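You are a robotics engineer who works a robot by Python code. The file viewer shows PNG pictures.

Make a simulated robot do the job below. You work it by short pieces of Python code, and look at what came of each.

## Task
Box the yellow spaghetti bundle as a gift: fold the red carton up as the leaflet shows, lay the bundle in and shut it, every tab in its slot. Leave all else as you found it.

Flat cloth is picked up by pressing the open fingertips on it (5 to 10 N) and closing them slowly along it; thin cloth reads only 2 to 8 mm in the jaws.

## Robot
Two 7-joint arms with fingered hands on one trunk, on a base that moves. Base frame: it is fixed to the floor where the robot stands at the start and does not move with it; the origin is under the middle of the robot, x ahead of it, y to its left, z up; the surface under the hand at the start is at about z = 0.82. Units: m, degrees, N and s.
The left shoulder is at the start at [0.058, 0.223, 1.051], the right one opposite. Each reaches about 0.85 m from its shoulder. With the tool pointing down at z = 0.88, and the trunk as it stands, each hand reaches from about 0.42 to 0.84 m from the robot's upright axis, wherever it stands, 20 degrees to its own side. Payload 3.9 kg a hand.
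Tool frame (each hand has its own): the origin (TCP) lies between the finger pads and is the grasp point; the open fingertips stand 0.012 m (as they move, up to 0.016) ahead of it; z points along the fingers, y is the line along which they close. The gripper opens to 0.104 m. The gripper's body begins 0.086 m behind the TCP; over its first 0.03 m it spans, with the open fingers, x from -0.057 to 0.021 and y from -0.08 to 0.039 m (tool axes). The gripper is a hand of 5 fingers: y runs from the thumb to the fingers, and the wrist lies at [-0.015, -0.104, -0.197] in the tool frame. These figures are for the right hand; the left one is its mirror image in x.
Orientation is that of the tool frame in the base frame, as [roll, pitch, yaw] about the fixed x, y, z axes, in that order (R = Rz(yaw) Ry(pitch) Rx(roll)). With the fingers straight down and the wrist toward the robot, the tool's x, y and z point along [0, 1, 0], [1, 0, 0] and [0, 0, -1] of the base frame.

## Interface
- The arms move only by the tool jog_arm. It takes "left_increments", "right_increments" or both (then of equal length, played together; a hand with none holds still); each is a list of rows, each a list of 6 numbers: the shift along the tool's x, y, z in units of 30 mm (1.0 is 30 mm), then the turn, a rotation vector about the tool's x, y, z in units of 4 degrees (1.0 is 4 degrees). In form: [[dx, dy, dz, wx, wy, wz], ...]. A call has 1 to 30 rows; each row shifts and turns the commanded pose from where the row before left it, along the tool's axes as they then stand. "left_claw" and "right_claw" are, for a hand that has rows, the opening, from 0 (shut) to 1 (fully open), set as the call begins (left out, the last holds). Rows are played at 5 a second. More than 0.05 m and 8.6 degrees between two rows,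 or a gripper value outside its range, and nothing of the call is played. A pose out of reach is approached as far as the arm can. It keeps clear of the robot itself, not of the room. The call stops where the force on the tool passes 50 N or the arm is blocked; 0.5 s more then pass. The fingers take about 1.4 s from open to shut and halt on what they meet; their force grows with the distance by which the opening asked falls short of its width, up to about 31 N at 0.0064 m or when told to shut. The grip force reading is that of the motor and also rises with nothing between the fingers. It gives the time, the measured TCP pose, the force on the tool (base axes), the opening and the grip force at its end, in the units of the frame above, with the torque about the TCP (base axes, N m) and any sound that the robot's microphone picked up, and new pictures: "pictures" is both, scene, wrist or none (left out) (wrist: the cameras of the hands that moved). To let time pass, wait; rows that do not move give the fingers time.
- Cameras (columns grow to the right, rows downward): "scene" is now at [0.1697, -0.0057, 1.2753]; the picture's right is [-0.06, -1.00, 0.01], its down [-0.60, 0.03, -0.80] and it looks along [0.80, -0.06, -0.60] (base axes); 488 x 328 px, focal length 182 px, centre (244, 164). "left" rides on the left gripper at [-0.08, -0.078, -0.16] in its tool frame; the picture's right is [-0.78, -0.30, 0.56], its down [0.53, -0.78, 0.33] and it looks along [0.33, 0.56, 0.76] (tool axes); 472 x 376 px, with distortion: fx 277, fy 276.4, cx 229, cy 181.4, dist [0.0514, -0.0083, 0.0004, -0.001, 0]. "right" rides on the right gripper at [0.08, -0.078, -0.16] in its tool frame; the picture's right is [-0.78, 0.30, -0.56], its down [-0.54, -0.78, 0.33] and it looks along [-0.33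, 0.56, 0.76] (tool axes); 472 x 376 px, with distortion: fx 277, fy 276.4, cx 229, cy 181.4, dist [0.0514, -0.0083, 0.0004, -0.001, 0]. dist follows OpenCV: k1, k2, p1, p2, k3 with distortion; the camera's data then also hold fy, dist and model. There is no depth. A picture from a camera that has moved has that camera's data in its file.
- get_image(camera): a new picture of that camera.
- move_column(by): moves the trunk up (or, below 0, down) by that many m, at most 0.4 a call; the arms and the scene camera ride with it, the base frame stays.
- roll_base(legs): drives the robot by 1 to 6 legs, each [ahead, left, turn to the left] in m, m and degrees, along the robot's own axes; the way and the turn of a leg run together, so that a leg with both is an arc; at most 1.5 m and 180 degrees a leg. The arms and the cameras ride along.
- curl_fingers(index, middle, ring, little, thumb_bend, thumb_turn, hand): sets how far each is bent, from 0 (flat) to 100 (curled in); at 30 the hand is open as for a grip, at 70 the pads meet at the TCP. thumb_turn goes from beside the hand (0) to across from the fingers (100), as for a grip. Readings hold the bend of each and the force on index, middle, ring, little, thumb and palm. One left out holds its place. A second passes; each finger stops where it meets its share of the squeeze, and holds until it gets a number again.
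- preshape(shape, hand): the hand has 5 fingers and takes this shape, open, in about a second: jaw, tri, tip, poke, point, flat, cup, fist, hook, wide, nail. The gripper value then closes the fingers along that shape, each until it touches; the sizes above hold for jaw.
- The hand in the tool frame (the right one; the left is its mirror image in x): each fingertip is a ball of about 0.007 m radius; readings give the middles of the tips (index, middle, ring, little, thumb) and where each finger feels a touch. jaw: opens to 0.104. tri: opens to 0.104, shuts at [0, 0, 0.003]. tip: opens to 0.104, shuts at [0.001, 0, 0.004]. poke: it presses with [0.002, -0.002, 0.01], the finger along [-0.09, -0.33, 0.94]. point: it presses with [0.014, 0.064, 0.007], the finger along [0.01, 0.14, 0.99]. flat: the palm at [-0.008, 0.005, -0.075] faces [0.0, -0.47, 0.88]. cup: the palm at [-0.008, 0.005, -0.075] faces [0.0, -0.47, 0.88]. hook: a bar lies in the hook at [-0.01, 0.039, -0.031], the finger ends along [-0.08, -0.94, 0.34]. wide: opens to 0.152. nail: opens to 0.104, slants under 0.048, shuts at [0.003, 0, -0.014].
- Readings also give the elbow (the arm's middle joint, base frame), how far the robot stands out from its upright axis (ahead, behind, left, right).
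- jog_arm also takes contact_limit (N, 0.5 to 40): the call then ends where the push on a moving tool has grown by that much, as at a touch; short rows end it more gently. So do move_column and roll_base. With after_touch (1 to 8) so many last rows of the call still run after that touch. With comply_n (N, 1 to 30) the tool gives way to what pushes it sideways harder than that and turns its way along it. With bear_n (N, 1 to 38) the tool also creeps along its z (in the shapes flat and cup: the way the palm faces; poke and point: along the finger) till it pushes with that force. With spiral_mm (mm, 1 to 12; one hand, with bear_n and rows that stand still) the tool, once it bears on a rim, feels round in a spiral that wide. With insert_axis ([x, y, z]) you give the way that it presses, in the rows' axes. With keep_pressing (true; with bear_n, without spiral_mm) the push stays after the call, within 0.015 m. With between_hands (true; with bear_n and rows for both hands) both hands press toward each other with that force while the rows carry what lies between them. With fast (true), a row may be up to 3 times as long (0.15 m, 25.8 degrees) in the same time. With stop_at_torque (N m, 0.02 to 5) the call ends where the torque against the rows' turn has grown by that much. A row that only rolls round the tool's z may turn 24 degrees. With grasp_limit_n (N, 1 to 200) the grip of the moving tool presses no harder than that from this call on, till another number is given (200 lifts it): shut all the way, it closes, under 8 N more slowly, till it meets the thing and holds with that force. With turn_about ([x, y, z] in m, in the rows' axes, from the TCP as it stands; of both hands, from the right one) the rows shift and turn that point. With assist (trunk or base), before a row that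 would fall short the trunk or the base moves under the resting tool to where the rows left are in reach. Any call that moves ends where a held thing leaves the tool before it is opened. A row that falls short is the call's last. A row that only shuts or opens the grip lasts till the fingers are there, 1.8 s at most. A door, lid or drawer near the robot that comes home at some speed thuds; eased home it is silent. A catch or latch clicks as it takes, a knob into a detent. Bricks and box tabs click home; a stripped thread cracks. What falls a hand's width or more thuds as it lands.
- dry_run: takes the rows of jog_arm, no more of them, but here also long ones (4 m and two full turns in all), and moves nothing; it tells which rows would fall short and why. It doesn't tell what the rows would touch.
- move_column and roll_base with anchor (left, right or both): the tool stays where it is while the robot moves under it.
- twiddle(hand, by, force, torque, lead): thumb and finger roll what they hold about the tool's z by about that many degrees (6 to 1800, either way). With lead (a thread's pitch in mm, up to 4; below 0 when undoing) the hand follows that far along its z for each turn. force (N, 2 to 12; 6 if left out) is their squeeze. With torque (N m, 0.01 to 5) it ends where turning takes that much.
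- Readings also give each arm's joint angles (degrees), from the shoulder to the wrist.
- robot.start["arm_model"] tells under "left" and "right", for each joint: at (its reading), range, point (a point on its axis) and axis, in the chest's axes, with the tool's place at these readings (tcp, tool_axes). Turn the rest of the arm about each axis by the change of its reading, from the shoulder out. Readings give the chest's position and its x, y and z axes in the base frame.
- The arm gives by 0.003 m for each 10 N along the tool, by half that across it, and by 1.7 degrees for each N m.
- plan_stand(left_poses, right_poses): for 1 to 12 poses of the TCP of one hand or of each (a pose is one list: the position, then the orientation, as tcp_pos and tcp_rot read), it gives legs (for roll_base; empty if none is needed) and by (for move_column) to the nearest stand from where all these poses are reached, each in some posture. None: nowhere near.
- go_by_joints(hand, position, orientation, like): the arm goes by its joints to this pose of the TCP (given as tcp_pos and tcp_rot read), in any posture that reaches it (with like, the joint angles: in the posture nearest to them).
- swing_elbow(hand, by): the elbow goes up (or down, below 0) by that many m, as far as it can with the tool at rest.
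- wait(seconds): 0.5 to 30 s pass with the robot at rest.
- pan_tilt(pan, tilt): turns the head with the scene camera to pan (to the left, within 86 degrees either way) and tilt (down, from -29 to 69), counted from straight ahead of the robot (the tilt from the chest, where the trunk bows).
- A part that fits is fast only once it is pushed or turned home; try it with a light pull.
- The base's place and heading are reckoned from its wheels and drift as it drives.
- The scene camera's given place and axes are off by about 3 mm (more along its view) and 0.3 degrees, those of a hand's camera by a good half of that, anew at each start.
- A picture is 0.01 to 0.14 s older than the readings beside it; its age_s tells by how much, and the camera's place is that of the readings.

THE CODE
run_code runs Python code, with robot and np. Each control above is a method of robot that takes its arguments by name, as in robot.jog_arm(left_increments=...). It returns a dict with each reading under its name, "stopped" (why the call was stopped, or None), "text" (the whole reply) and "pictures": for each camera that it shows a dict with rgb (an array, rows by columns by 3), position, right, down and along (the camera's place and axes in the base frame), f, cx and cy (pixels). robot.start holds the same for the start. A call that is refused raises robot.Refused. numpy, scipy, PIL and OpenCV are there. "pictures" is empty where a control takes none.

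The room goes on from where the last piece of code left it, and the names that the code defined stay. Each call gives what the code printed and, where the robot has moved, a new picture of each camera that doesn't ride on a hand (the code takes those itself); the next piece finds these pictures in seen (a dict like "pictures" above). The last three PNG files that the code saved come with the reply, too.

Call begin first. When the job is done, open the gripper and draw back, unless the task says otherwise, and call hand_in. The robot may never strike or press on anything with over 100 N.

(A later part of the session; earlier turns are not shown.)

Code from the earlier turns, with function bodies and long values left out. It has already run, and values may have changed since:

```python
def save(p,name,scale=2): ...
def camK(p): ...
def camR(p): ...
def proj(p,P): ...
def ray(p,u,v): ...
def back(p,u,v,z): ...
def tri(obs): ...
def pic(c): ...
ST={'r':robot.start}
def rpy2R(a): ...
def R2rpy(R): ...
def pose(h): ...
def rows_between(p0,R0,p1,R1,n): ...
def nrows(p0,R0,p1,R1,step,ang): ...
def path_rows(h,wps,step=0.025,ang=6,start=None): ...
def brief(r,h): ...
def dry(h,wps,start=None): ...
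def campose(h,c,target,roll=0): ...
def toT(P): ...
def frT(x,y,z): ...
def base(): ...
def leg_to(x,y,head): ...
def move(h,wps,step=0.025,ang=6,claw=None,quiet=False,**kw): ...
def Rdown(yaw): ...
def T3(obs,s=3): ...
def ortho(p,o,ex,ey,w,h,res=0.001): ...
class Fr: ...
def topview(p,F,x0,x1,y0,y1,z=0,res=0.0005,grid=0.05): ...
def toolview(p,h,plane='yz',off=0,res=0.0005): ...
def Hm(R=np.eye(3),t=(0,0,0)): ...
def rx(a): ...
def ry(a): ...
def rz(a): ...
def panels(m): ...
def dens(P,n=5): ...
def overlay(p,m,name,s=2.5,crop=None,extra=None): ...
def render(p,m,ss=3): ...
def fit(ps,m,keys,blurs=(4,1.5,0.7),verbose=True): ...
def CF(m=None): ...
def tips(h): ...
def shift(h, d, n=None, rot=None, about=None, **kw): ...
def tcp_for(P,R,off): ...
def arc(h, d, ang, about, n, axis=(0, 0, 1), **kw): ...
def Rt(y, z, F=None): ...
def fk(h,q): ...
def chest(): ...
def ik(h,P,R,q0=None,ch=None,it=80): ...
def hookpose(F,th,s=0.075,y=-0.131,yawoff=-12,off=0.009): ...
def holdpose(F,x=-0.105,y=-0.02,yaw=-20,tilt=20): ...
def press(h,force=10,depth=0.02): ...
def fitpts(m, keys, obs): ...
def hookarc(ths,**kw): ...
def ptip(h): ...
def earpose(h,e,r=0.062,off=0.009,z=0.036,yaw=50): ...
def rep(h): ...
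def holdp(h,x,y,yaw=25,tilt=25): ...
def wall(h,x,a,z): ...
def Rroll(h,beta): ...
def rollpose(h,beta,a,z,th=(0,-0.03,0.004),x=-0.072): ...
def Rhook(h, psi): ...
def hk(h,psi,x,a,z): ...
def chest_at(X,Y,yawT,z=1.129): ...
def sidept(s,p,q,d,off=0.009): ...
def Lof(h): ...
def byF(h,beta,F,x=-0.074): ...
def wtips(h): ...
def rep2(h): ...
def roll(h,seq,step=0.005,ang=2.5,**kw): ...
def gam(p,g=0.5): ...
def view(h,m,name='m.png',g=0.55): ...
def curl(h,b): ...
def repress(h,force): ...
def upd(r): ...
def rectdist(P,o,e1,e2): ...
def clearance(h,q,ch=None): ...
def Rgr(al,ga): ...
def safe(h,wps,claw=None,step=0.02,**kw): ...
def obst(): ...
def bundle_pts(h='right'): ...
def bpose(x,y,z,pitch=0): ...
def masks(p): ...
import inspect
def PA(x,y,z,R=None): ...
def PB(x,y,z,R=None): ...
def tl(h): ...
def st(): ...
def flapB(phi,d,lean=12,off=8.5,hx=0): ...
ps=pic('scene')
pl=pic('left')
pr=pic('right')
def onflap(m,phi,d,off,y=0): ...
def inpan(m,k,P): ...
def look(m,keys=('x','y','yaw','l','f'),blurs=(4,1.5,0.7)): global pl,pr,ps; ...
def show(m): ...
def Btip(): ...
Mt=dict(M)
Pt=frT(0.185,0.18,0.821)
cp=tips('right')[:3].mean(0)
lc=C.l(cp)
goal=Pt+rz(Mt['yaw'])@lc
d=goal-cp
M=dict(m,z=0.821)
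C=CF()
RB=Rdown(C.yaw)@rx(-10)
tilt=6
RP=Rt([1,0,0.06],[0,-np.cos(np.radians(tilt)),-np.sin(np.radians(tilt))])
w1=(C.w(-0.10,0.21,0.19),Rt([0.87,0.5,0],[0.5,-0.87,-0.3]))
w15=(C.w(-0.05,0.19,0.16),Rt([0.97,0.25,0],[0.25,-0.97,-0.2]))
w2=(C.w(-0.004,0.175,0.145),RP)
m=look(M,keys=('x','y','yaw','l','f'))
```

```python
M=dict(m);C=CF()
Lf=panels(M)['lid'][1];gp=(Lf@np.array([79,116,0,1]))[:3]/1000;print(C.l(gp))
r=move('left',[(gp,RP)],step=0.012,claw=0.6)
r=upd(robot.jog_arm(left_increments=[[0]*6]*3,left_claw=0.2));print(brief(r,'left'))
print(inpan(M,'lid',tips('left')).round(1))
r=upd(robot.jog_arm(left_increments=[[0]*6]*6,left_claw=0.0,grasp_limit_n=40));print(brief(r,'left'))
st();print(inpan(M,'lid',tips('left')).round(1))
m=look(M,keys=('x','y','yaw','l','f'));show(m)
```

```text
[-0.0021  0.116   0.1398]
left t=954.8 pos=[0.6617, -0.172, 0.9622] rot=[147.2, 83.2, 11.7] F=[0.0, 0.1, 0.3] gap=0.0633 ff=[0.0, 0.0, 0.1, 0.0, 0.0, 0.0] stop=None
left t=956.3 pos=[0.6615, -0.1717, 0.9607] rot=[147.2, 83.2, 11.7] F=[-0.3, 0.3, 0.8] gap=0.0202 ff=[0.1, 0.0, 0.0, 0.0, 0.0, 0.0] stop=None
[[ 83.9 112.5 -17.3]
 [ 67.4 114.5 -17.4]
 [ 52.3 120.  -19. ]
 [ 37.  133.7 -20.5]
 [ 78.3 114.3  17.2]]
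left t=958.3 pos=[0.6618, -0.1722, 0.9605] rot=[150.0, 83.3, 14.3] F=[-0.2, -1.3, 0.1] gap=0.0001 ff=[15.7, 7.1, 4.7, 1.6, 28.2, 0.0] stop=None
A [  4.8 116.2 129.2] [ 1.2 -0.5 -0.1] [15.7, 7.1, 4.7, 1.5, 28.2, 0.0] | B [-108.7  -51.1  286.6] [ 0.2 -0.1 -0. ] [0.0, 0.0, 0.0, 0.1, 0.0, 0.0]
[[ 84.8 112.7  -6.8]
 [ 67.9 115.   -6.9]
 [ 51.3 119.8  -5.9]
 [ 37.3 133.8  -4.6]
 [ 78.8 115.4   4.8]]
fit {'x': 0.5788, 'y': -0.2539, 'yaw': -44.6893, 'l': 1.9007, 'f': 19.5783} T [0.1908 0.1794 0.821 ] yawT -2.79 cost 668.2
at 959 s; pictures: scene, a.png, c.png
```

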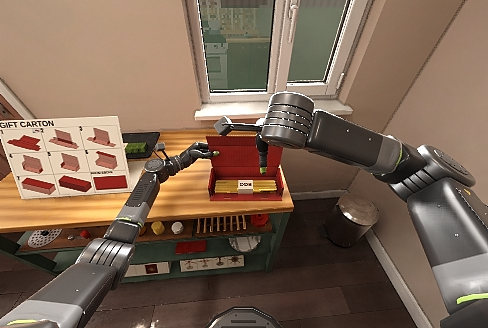

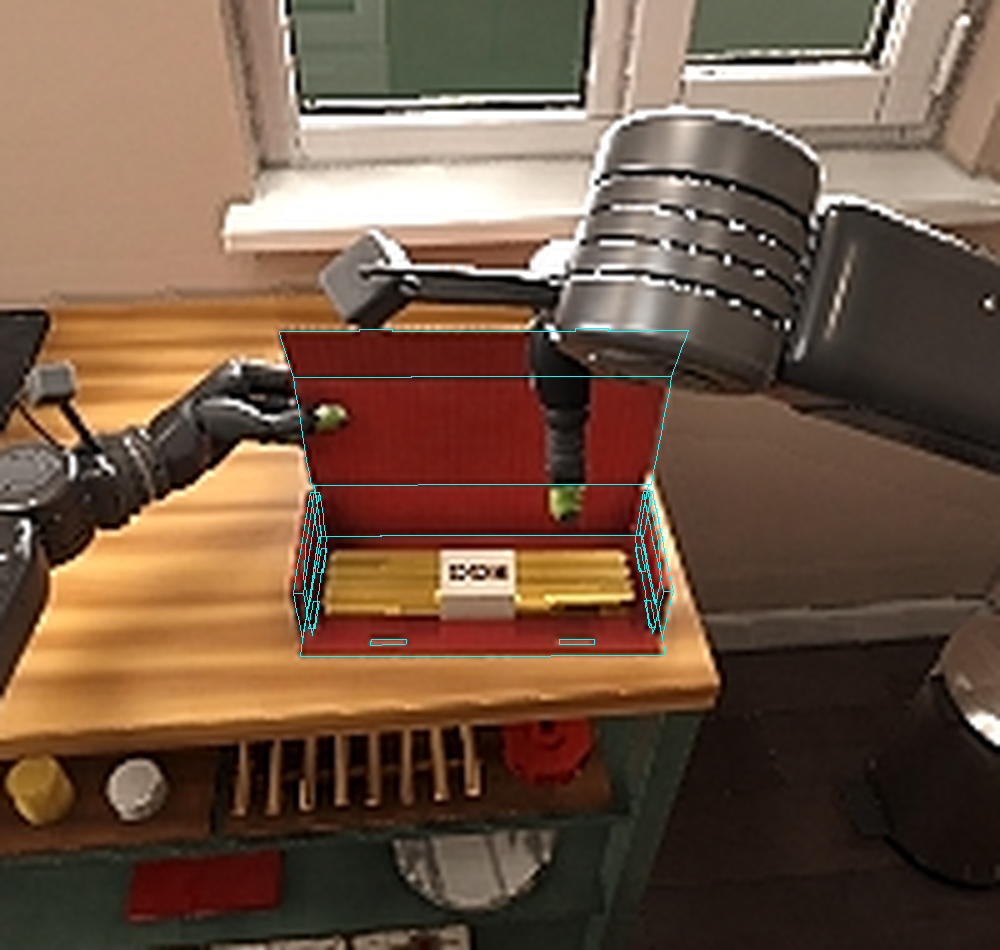

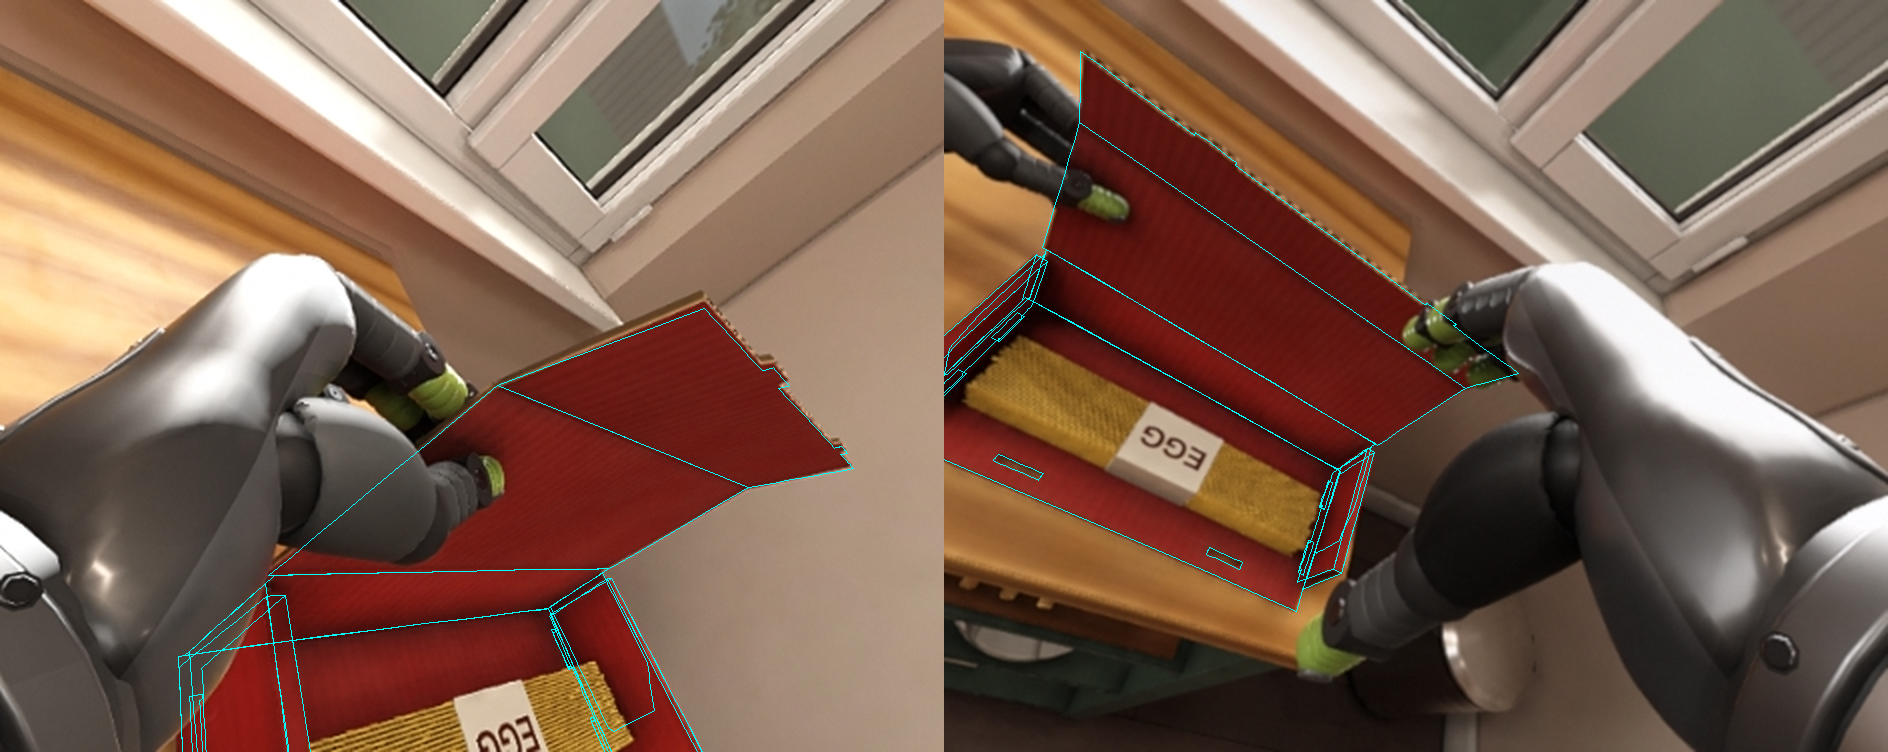

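```python
M=dict(m);C=CF()
ft=np.array(ST['r']['right_fingertips']);print(ft);offB=ft[:2].mean(0)
def Bw(m,phi,d,off=8.0,pitch=-10,y=108):
    R=Rdown(m['yaw'])@rx(pitch);return (tcp_for(onflap(m,phi,d,off,y),R,offB),R)
RB=Rdown(C.yaw)@rx(-10)
print(dry('right',[PB(-60,60,290),PB(15,108,275),Bw(M,20,48,20),Bw(M,55,48),Bw(M,90,46,pitch=-20),Bw(M,128,44,pitch=-25)]).split('\n')[0])
r=move('right',[PB(-60,60,290),PB(15,108,275),Bw(M,20,48,22)],step=0.02)
def st2():
    r=upd(robot.wait(seconds=0.5))
    print('A',(np.array(r['left_mean force'])@C.R).round(1),r['left_finger forces'],'| B',(C.l(Btip())*1000).round(1),(np.array(r['right_mean force'])@C.R).round(1),r['right_finger forces'])
st2()
for phi in (28,42,55):
    r=move('right',[Bw(M,phi,48)],step=0.005,quiet=True);st2()
m=look(dict(M,f=50,l=5),keys=('x','y','yaw','l','f'));show(m)
print('B on flap',inpan(m,'flap',tips('right')[:3]).round(1).tolist(),'A',inpan(m,'lid',tips('left')).round(1).tolist())
```

```text
[[ 0.0064  0.0589  0.0016]
 [-0.0113  0.0596  0.004 ]
 [-0.0278  0.0603  0.001 ]
 [-0.0433  0.0573 -0.0191]
 [ 0.0002 -0.0602  0.0018]]
every row is in reach
right t=962.8 pos=[0.6211, -0.1411, 1.0416] rot=[170.0, 0.0, 44.9] F=[0.0, -0.4, -0.1] gap=0.1017 ff=[0.1, 0.0, 0.1, 0.0, 0.0, 0.1] stop=None
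A [ 0.8 -0.3  0.2] [17.1, 7.6, 4.8, 1.3, 29.3, 0.1] | B [  9.7 107.2 228.3] [ 0.3 -0.2  0.4] [0.0, 0.0, 0.1, 0.0, 0.0, 0.1]
A [-1.9 -0.2  0.8] [14.5, 6.8, 4.8, 1.0, 28.6, 0.0] | B [-12.1 106.7 220.4] [ 1.3 -0.5  1.8] [1.6, 0.1, 0.1, 0.1, 0.1, 0.0]
A [-5.5  1.4  1.5] [13.4, 6.1, 4.4, 2.0, 31.2, 0.1] | B [-23.8 108.5 216. ] [ 3.7 -1.3  2.6] [2.9, 1.4, 0.1, 0.1, 0.1, 0.1]
A [-7.1  1.2  1.4] [12.0, 5.9, 3.1, 3.4, 31.9, 0.0] | B [-29.9 107.8 211.3] [3.9 0.5 5. ] [2.5, 3.7, 0.4, 0.0, 0.0, 0.1]
fit {'x': 0.5798, 'y': -0.2518, 'yaw': -44.0969, 'l': 5.0404, 'f': 41.5047} T [0.1901 0.1816 0.821 ] yawT -2.2 cost 638.6
B on flap [[44.0, 115.0, -8.3], [42.4, 97.0, -8.0], [44.8, 80.8, -8.5]] A [[85.3, 110.7, -5.4], [67.9, 112.8, -5.8], [53.1, 118.7, -4.8], [38.1, 131.4, -6.0], [80.2, 111.3, 6.3]]
at 969 s; pictures: scene, a.png, c.png
```

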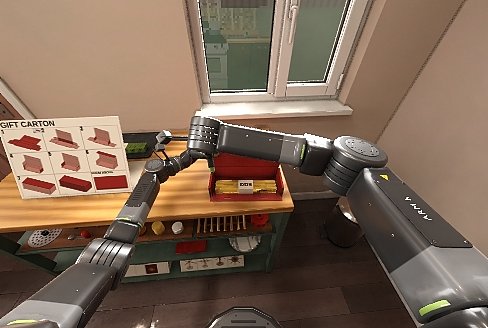

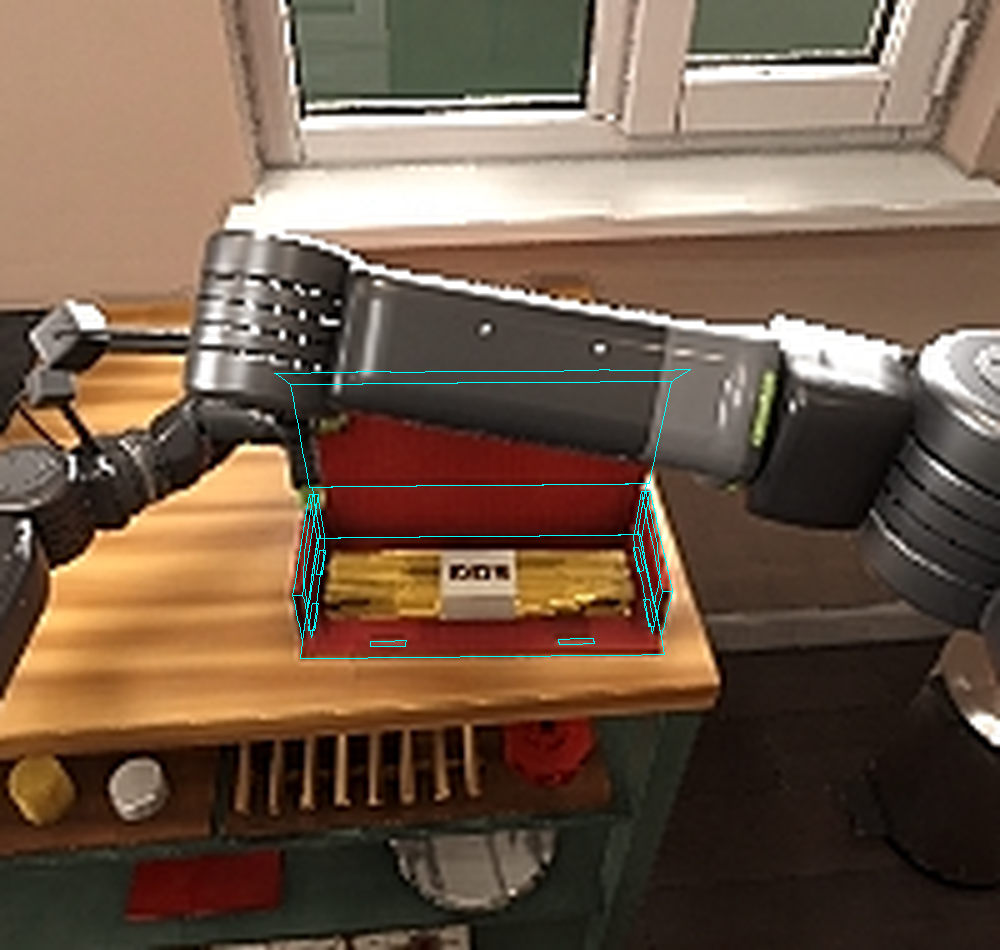

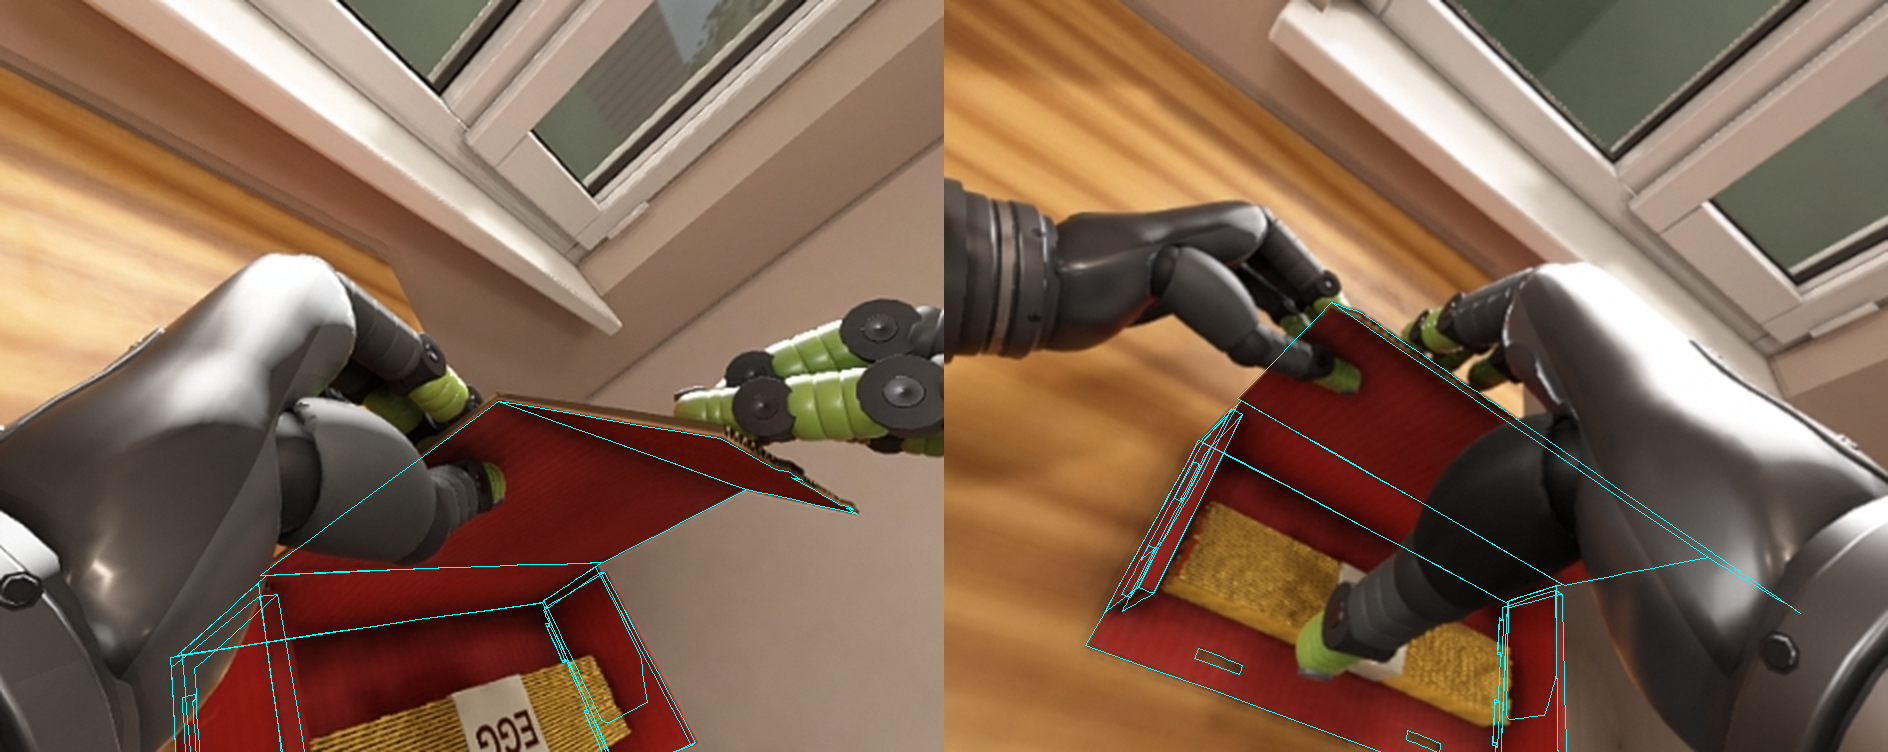

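```python
for phi,p in ((58,-12),(72,-15),(86,-18),(98,-20)):
    r=move('right',[Bw(m,phi,47,pitch=p)],step=0.005,quiet=True);st2()
m=look(dict(m,f=90),keys=('x','y','yaw','l','f'));show(m)
print('B on flap',inpan(m,'flap',tips('right')[:3]).round(1).tolist(),'A',inpan(m,'lid',tips('left')).round(1).tolist())
```

```text
A [-8.7  0.3  1.8] [9.8, 4.6, 3.2, 5.6, 31.6, 0.0] | B [-41.6 109.6 203.8] [ 6.  -0.8  4.7] [2.5, 4.4, 0.0, 0.0, 0.1, 0.0]
A [-9.2  1.   0.8] [10.7, 3.4, 2.9, 6.5, 32.0, 0.0] | B [-53.9 108.1 194.6] [ 4.7 -0.4  5.4] [4.1, 2.7, 0.0, 0.0, 0.1, 0.1]
A [-4.9  0.2  1.3] [11.4, 5.0, 3.2, 6.2, 28.8, 0.0] | B [-55.9 112.1 182.8] [ 2.8 -1.3  5.6] [4.6, 0.8, 0.1, 0.1, 0.0, 0.0]
A [ 2.8 -0.8 -0. ] [13.1, 7.8, 2.8, 7.0, 26.4, 0.0] | B [-58.1 109.5 167. ] [-1.5 -0.2  4.3] [3.5, 1.6, 0.0, 0.1, 0.0, 0.0]
fit {'x': 0.5813, 'y': -0.2534, 'yaw': -44.5868, 'l': 1.6546, 'f': 100.1286} T [0.1923 0.1814 0.821 ] yawT -2.69 cost 738.5
B on flap [[69.4, 115.9, -0.6], [56.5, 99.1, -4.7], [59.0, 83.0, -8.2]] A [[85.7, 110.1, -2.7], [68.9, 110.7, -3.5], [51.4, 116.8, -4.9], [38.2, 130.1, -4.4], [79.8, 111.8, 8.5]]
at 976 s; pictures: scene, a.png, c.png
```

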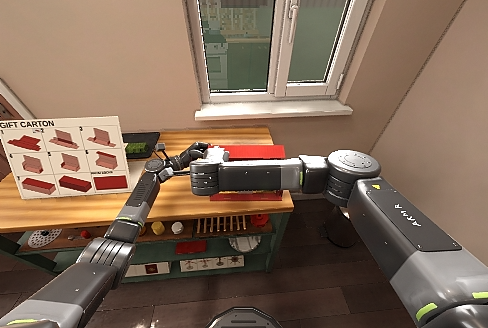

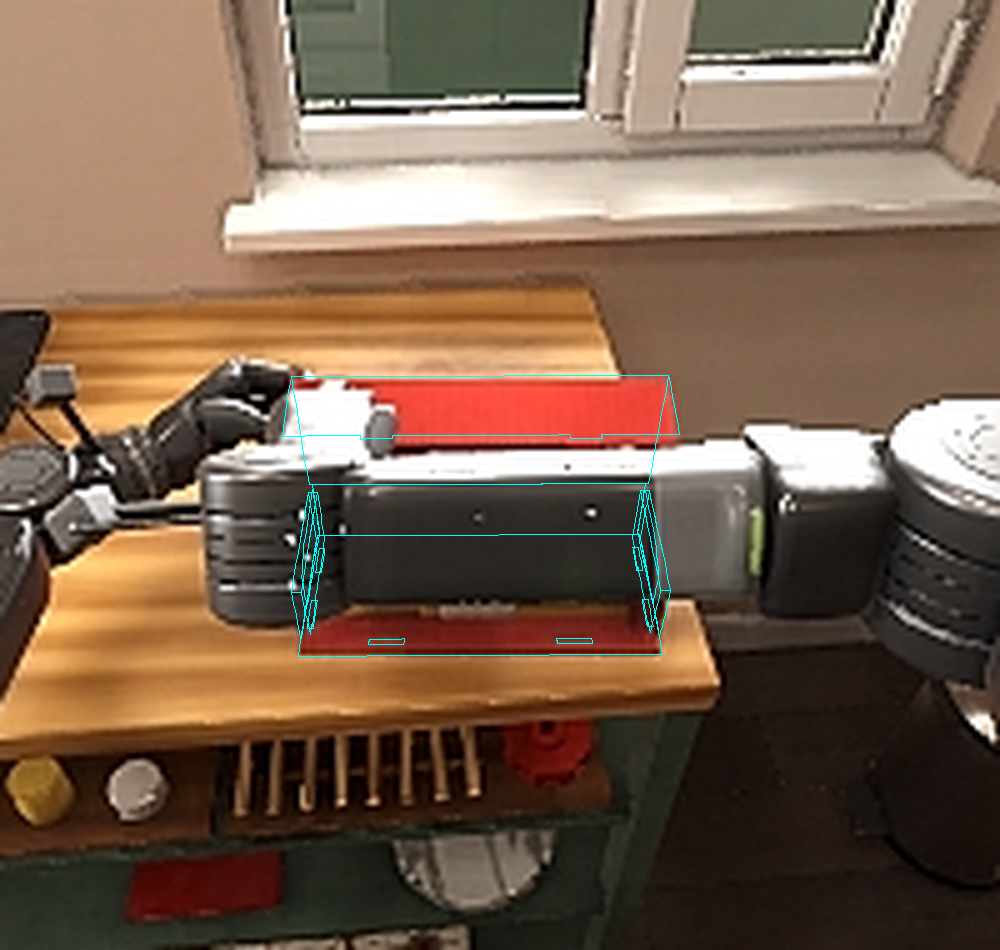

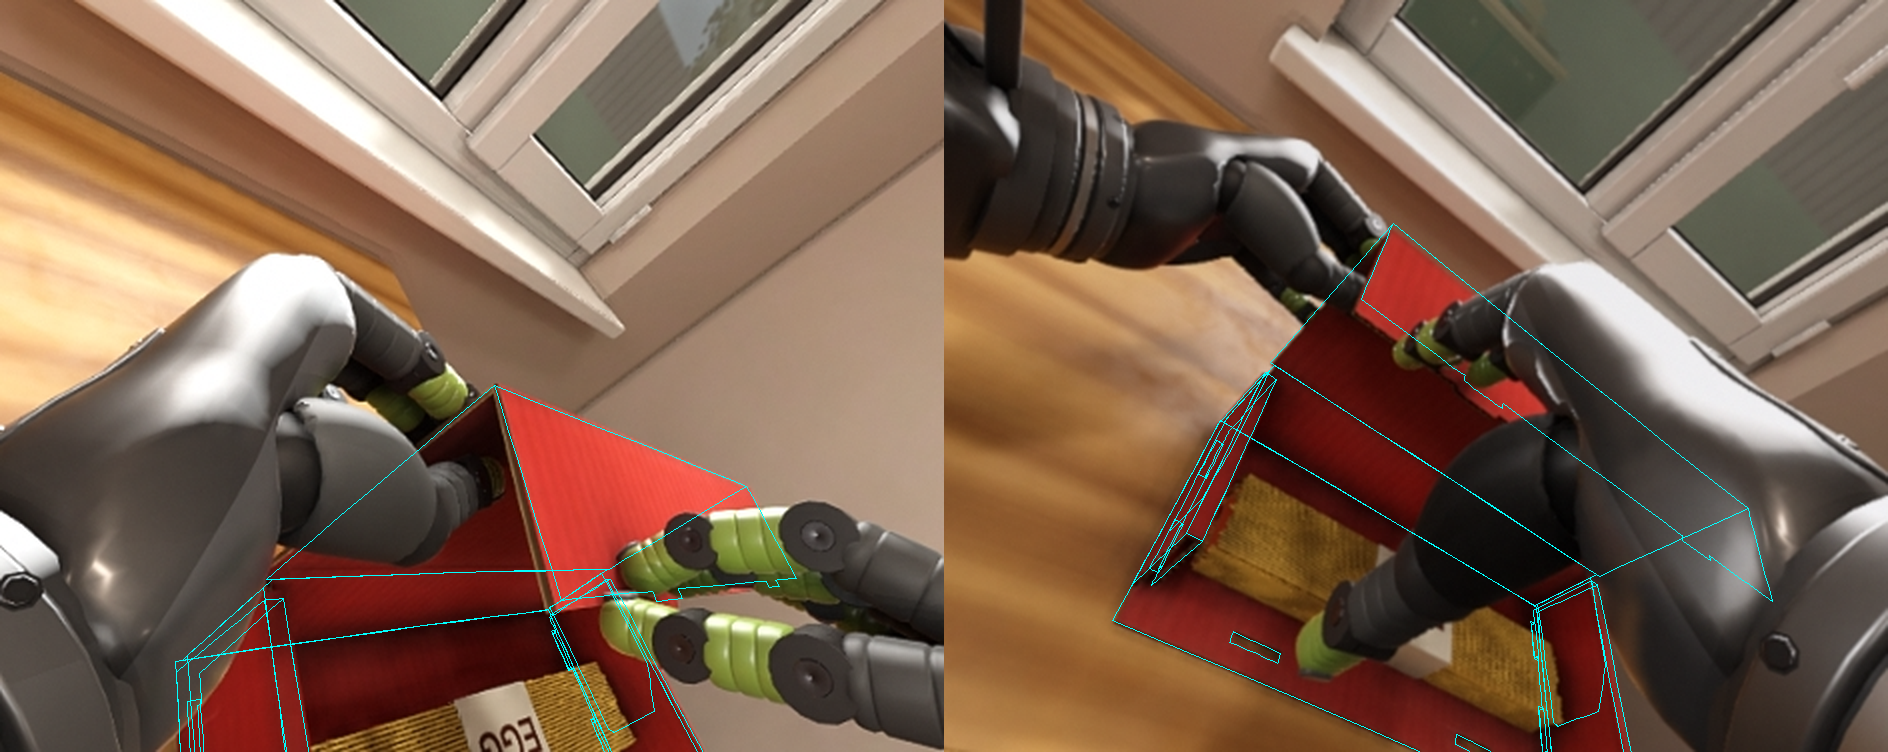

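```python
r=shift('right',C.R@[0.003,0,0.025],n=6);st2()
r=shift('right',C.R@[-0.015,0,0.03],n=5);st2()
r=shift('right',C.R@[-0.05,-0.02,0.03],n=4);st2()
m=look(dict(m,f=70),keys=('x','y','yaw','l','f'));show(m)
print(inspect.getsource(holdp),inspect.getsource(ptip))
```

```text
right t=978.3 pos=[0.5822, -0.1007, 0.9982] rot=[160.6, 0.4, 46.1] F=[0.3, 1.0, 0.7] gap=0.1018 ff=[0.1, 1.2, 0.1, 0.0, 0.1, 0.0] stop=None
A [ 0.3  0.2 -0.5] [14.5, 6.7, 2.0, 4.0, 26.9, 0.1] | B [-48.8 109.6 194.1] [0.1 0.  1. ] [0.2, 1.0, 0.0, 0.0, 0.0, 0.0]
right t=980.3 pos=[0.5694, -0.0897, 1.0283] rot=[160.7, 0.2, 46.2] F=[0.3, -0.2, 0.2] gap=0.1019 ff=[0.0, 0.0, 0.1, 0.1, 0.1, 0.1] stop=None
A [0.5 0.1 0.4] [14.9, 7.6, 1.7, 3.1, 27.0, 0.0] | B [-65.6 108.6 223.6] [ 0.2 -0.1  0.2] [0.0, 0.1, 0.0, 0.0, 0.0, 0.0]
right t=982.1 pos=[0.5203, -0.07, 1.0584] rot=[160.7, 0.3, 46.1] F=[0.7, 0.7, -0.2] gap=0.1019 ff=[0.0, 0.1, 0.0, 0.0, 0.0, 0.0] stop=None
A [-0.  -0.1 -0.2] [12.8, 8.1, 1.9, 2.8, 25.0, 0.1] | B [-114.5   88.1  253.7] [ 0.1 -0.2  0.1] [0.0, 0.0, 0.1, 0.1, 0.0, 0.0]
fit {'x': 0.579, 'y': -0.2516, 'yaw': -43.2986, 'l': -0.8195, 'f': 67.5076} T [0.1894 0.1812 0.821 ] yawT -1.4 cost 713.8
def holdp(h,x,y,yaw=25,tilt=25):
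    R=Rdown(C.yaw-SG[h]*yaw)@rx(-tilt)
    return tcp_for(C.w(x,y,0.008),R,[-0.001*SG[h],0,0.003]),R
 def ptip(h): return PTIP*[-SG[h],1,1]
at 983 s; pictures: scene, a.png, c.png
```

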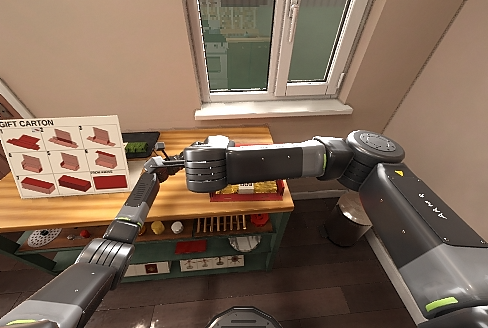

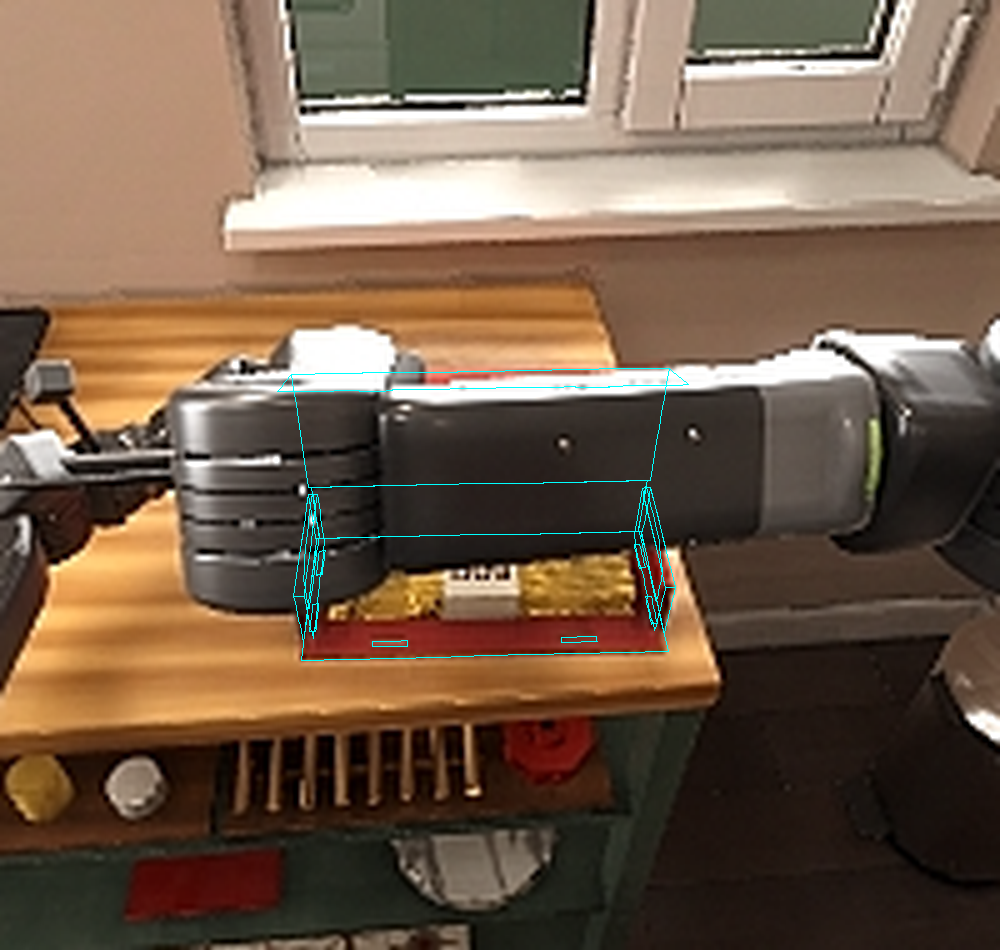

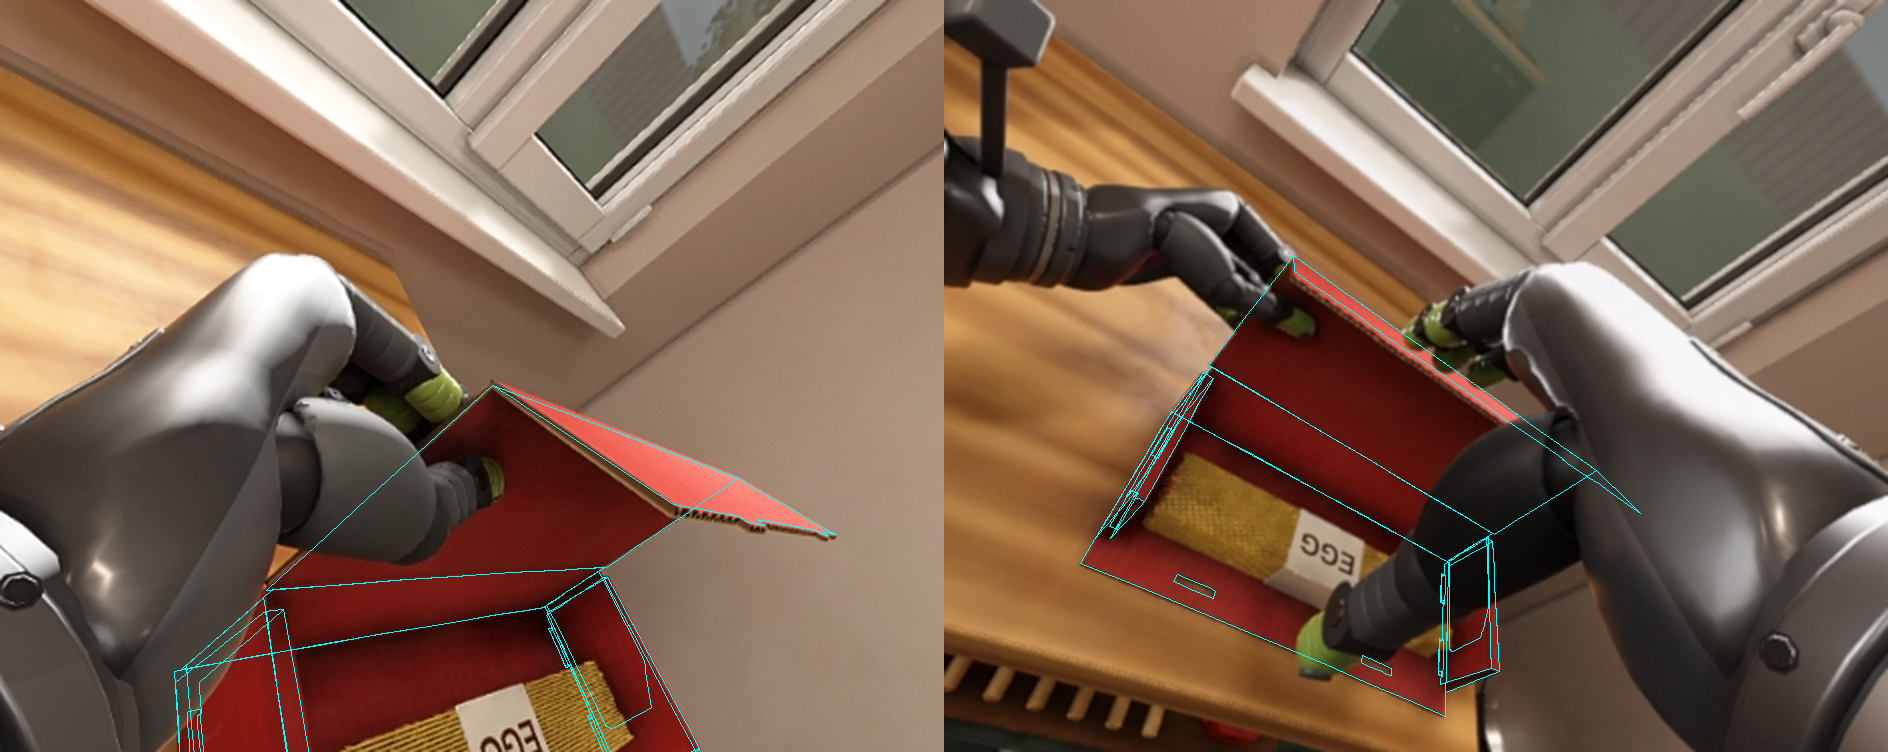

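```python
for i in range(2): r=upd(robot.curl_fingers(index=14,middle=14,ring=14,little=5,hand='right'))
upd(robot.wait(seconds=1))
ft=np.array(ST['r']['right_fingertips']);print(ft);offB=ft[:2].mean(0)
m=dict(m,l=1.5,f=69)
r=move('right',[Bw(m,69,42,30,pitch=-22),Bw(m,69,42,12,pitch=-22)],step=0.015);st2()
for phi,p in ((85,-22),(100,-24),(112,-26)):
    r=move('right',[Bw(m,phi,42,pitch=p)],step=0.005,quiet=True);st2()
m=look(dict(m,f=110),keys=('x','y','yaw','l','f'));show(m)
print('B on flap',inpan(m,'flap',tips('right')[:3]).round(1).tolist(),'A',inpan(m,'lid',tips('left')).round(1).tolist())
```

```text
[[ 0.0086  0.0806 -0.0093]
 [-0.0106  0.086  -0.0046]
 [-0.0307  0.082  -0.0095]
 [-0.0512  0.0725 -0.0319]
 [ 0.0003 -0.0605  0.0025]]
right t=987.9 pos=[0.5769, -0.0975, 0.985] rot=[157.9, -0.4, 46.6] F=[-0.6, 0.1, 0.0] gap=0.1256 ff=[0.0, 0.0, 0.1, 0.0, 0.0, 0.1] stop=None
A [0.1 0.1 2.3] [15.2, 7.1, 1.1, 2.7, 25.8, 0.0] | B [-36.9 110.4 201.9] [-0.2  0.1  0.1] [0.0, 0.1, 0.1, 0.1, 0.1, 0.1]
A [-1.8  0.1  0.4] [12.3, 8.0, 1.1, 2.9, 25.3, 0.0] | B [-41.4 108.8 187.6] [0.5 0.4 2.7] [0.4, 1.5, 0.0, 0.0, 0.0, 0.0]
A [-3.   0.1 -0.1] [11.7, 7.4, 1.6, 3.3, 26.9, 0.0] | B [-41.3 109.3 179.6] [1.4 0.2 4. ] [0.3, 3.5, 0.0, 0.0, 0.0, 0.0]
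A [-2.7  0.   0. ] [11.6, 7.7, 2.1, 4.0, 26.4, 0.0] | B [-43.5 108.6 168.7] [0.9 1.2 7. ] [0.0, 6.1, 0.1, 0.0, 0.0, 0.0]
fit {'x': 0.5797, 'y': -0.2532, 'yaw': -43.7441, 'l': 1.8728, 'f': 108.5365} T [0.191  0.1805 0.821 ] yawT -1.84 cost 793.5
B on flap [[48.3, 118.2, -10.4], [40.3, 98.2, -5.8], [46.3, 78.6, -10.3]] A [[82.7, 111.9, -1.9], [69.3, 113.0, -2.9], [52.6, 118.1, -2.9], [37.7, 133.1, -3.2], [78.9, 112.9, 9.4]]
at 994 s; pictures: scene, a.png, c.png
```

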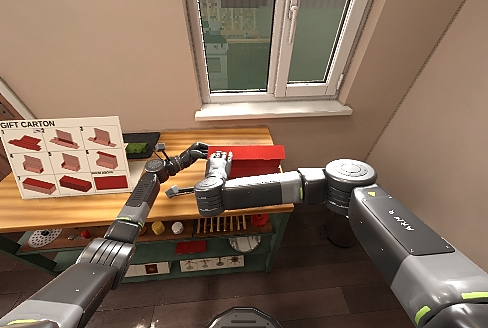

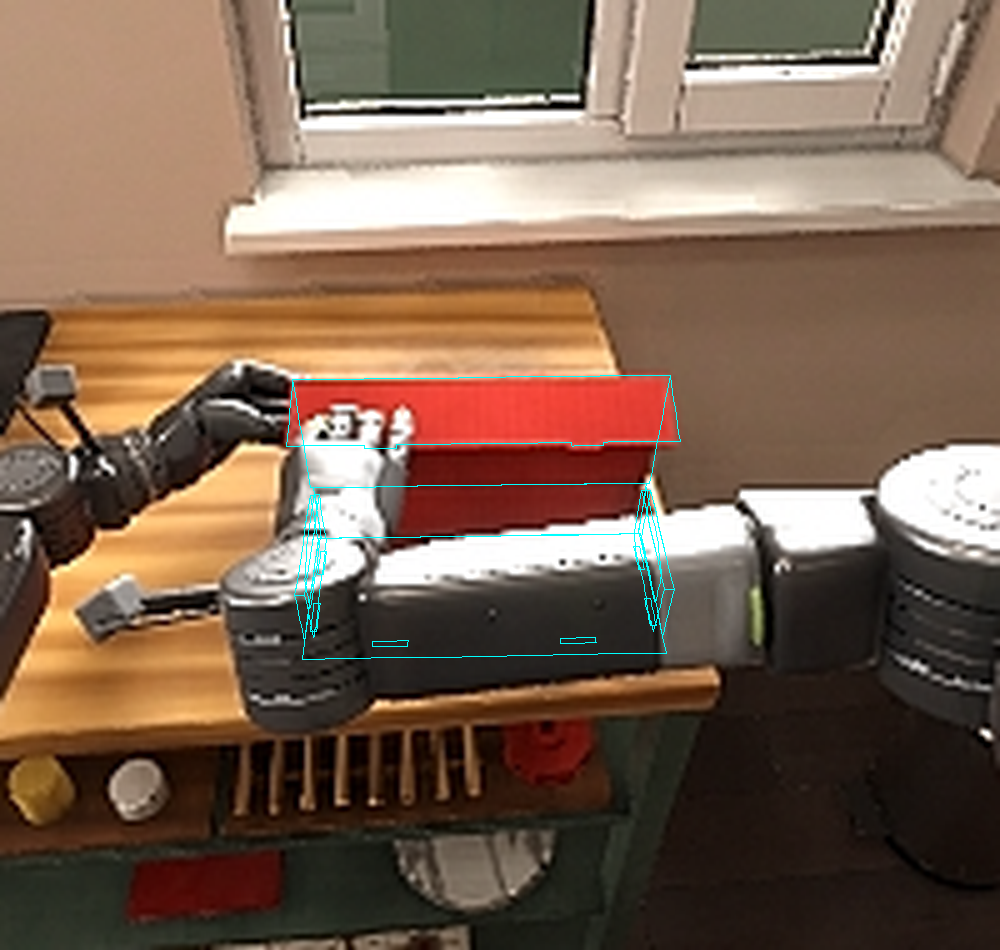

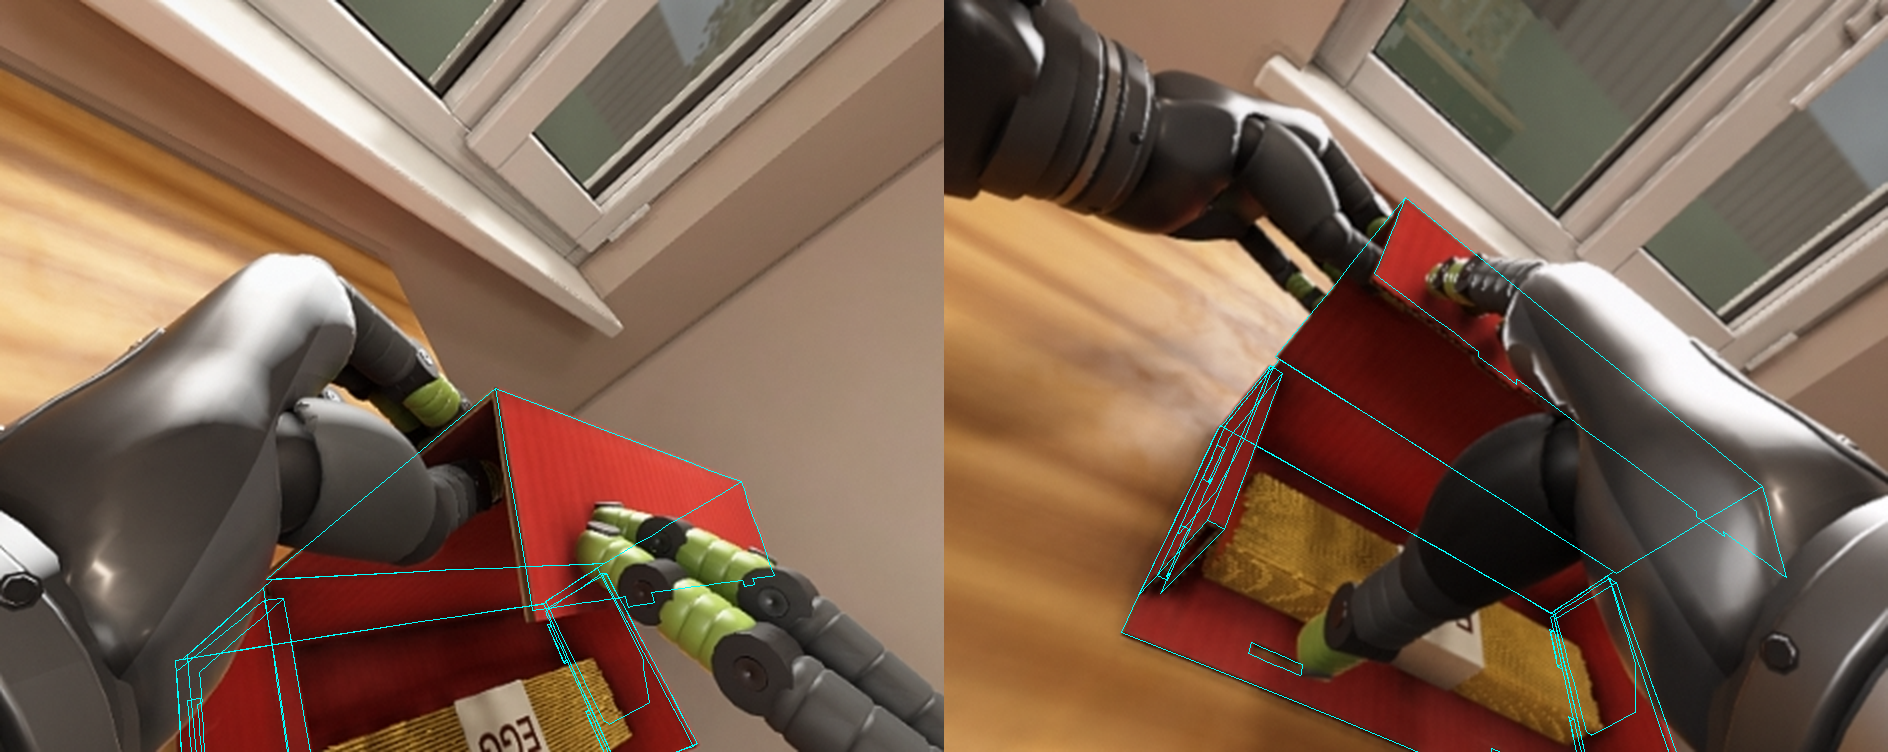

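```python
offB=np.array(ST['r']['right_fingertips'])[1]
for phi,p in ((118,-28),(128,-30)):
    r=move('right',[Bw(m,phi,42,6,pitch=p,y=98)],step=0.005,quiet=True);st2()
m=look(dict(m,f=125),keys=('x','y','yaw','l','f'));show(m)
print('B on flap',inpan(m,'flap',tips('right')[:3]).round(1).tolist(),'A',inpan(m,'lid',tips('left')).round(1).tolist())
```

```text
A [-2.3 -0.7 -0.2] [11.5, 5.9, 2.8, 3.8, 25.9, 0.1] | B [-43.5 107.4 163.8] [0.2 0.5 7.7] [0.0, 6.7, 0.0, 0.0, 0.1, 0.1]
A [0.9 0.2 0.1] [16.1, 5.4, 2.5, 3.1, 27.0, 0.0] | B [-41.7 108.4 154.8] [-2.2 -1.1  8.4] [0.1, 8.4, 0.0, 0.1, 0.0, 0.1]
fit {'x': 0.5791, 'y': -0.255, 'yaw': -44.1965, 'l': 1.7087, 'f': 129.3162} T [0.1917 0.1788 0.821 ] yawT -2.3 cost 878.6
B on flap [[50.1, 119.4, -15.6], [44.9, 99.3, -9.3], [48.8, 81.1, -14.8]] A [[87.0, 111.9, -2.5], [66.9, 115.3, -3.7], [50.8, 120.0, -3.6], [37.0, 134.1, -3.1], [78.2, 115.4, 8.7]]
at 997 s; pictures: scene, a.png, c.png
```

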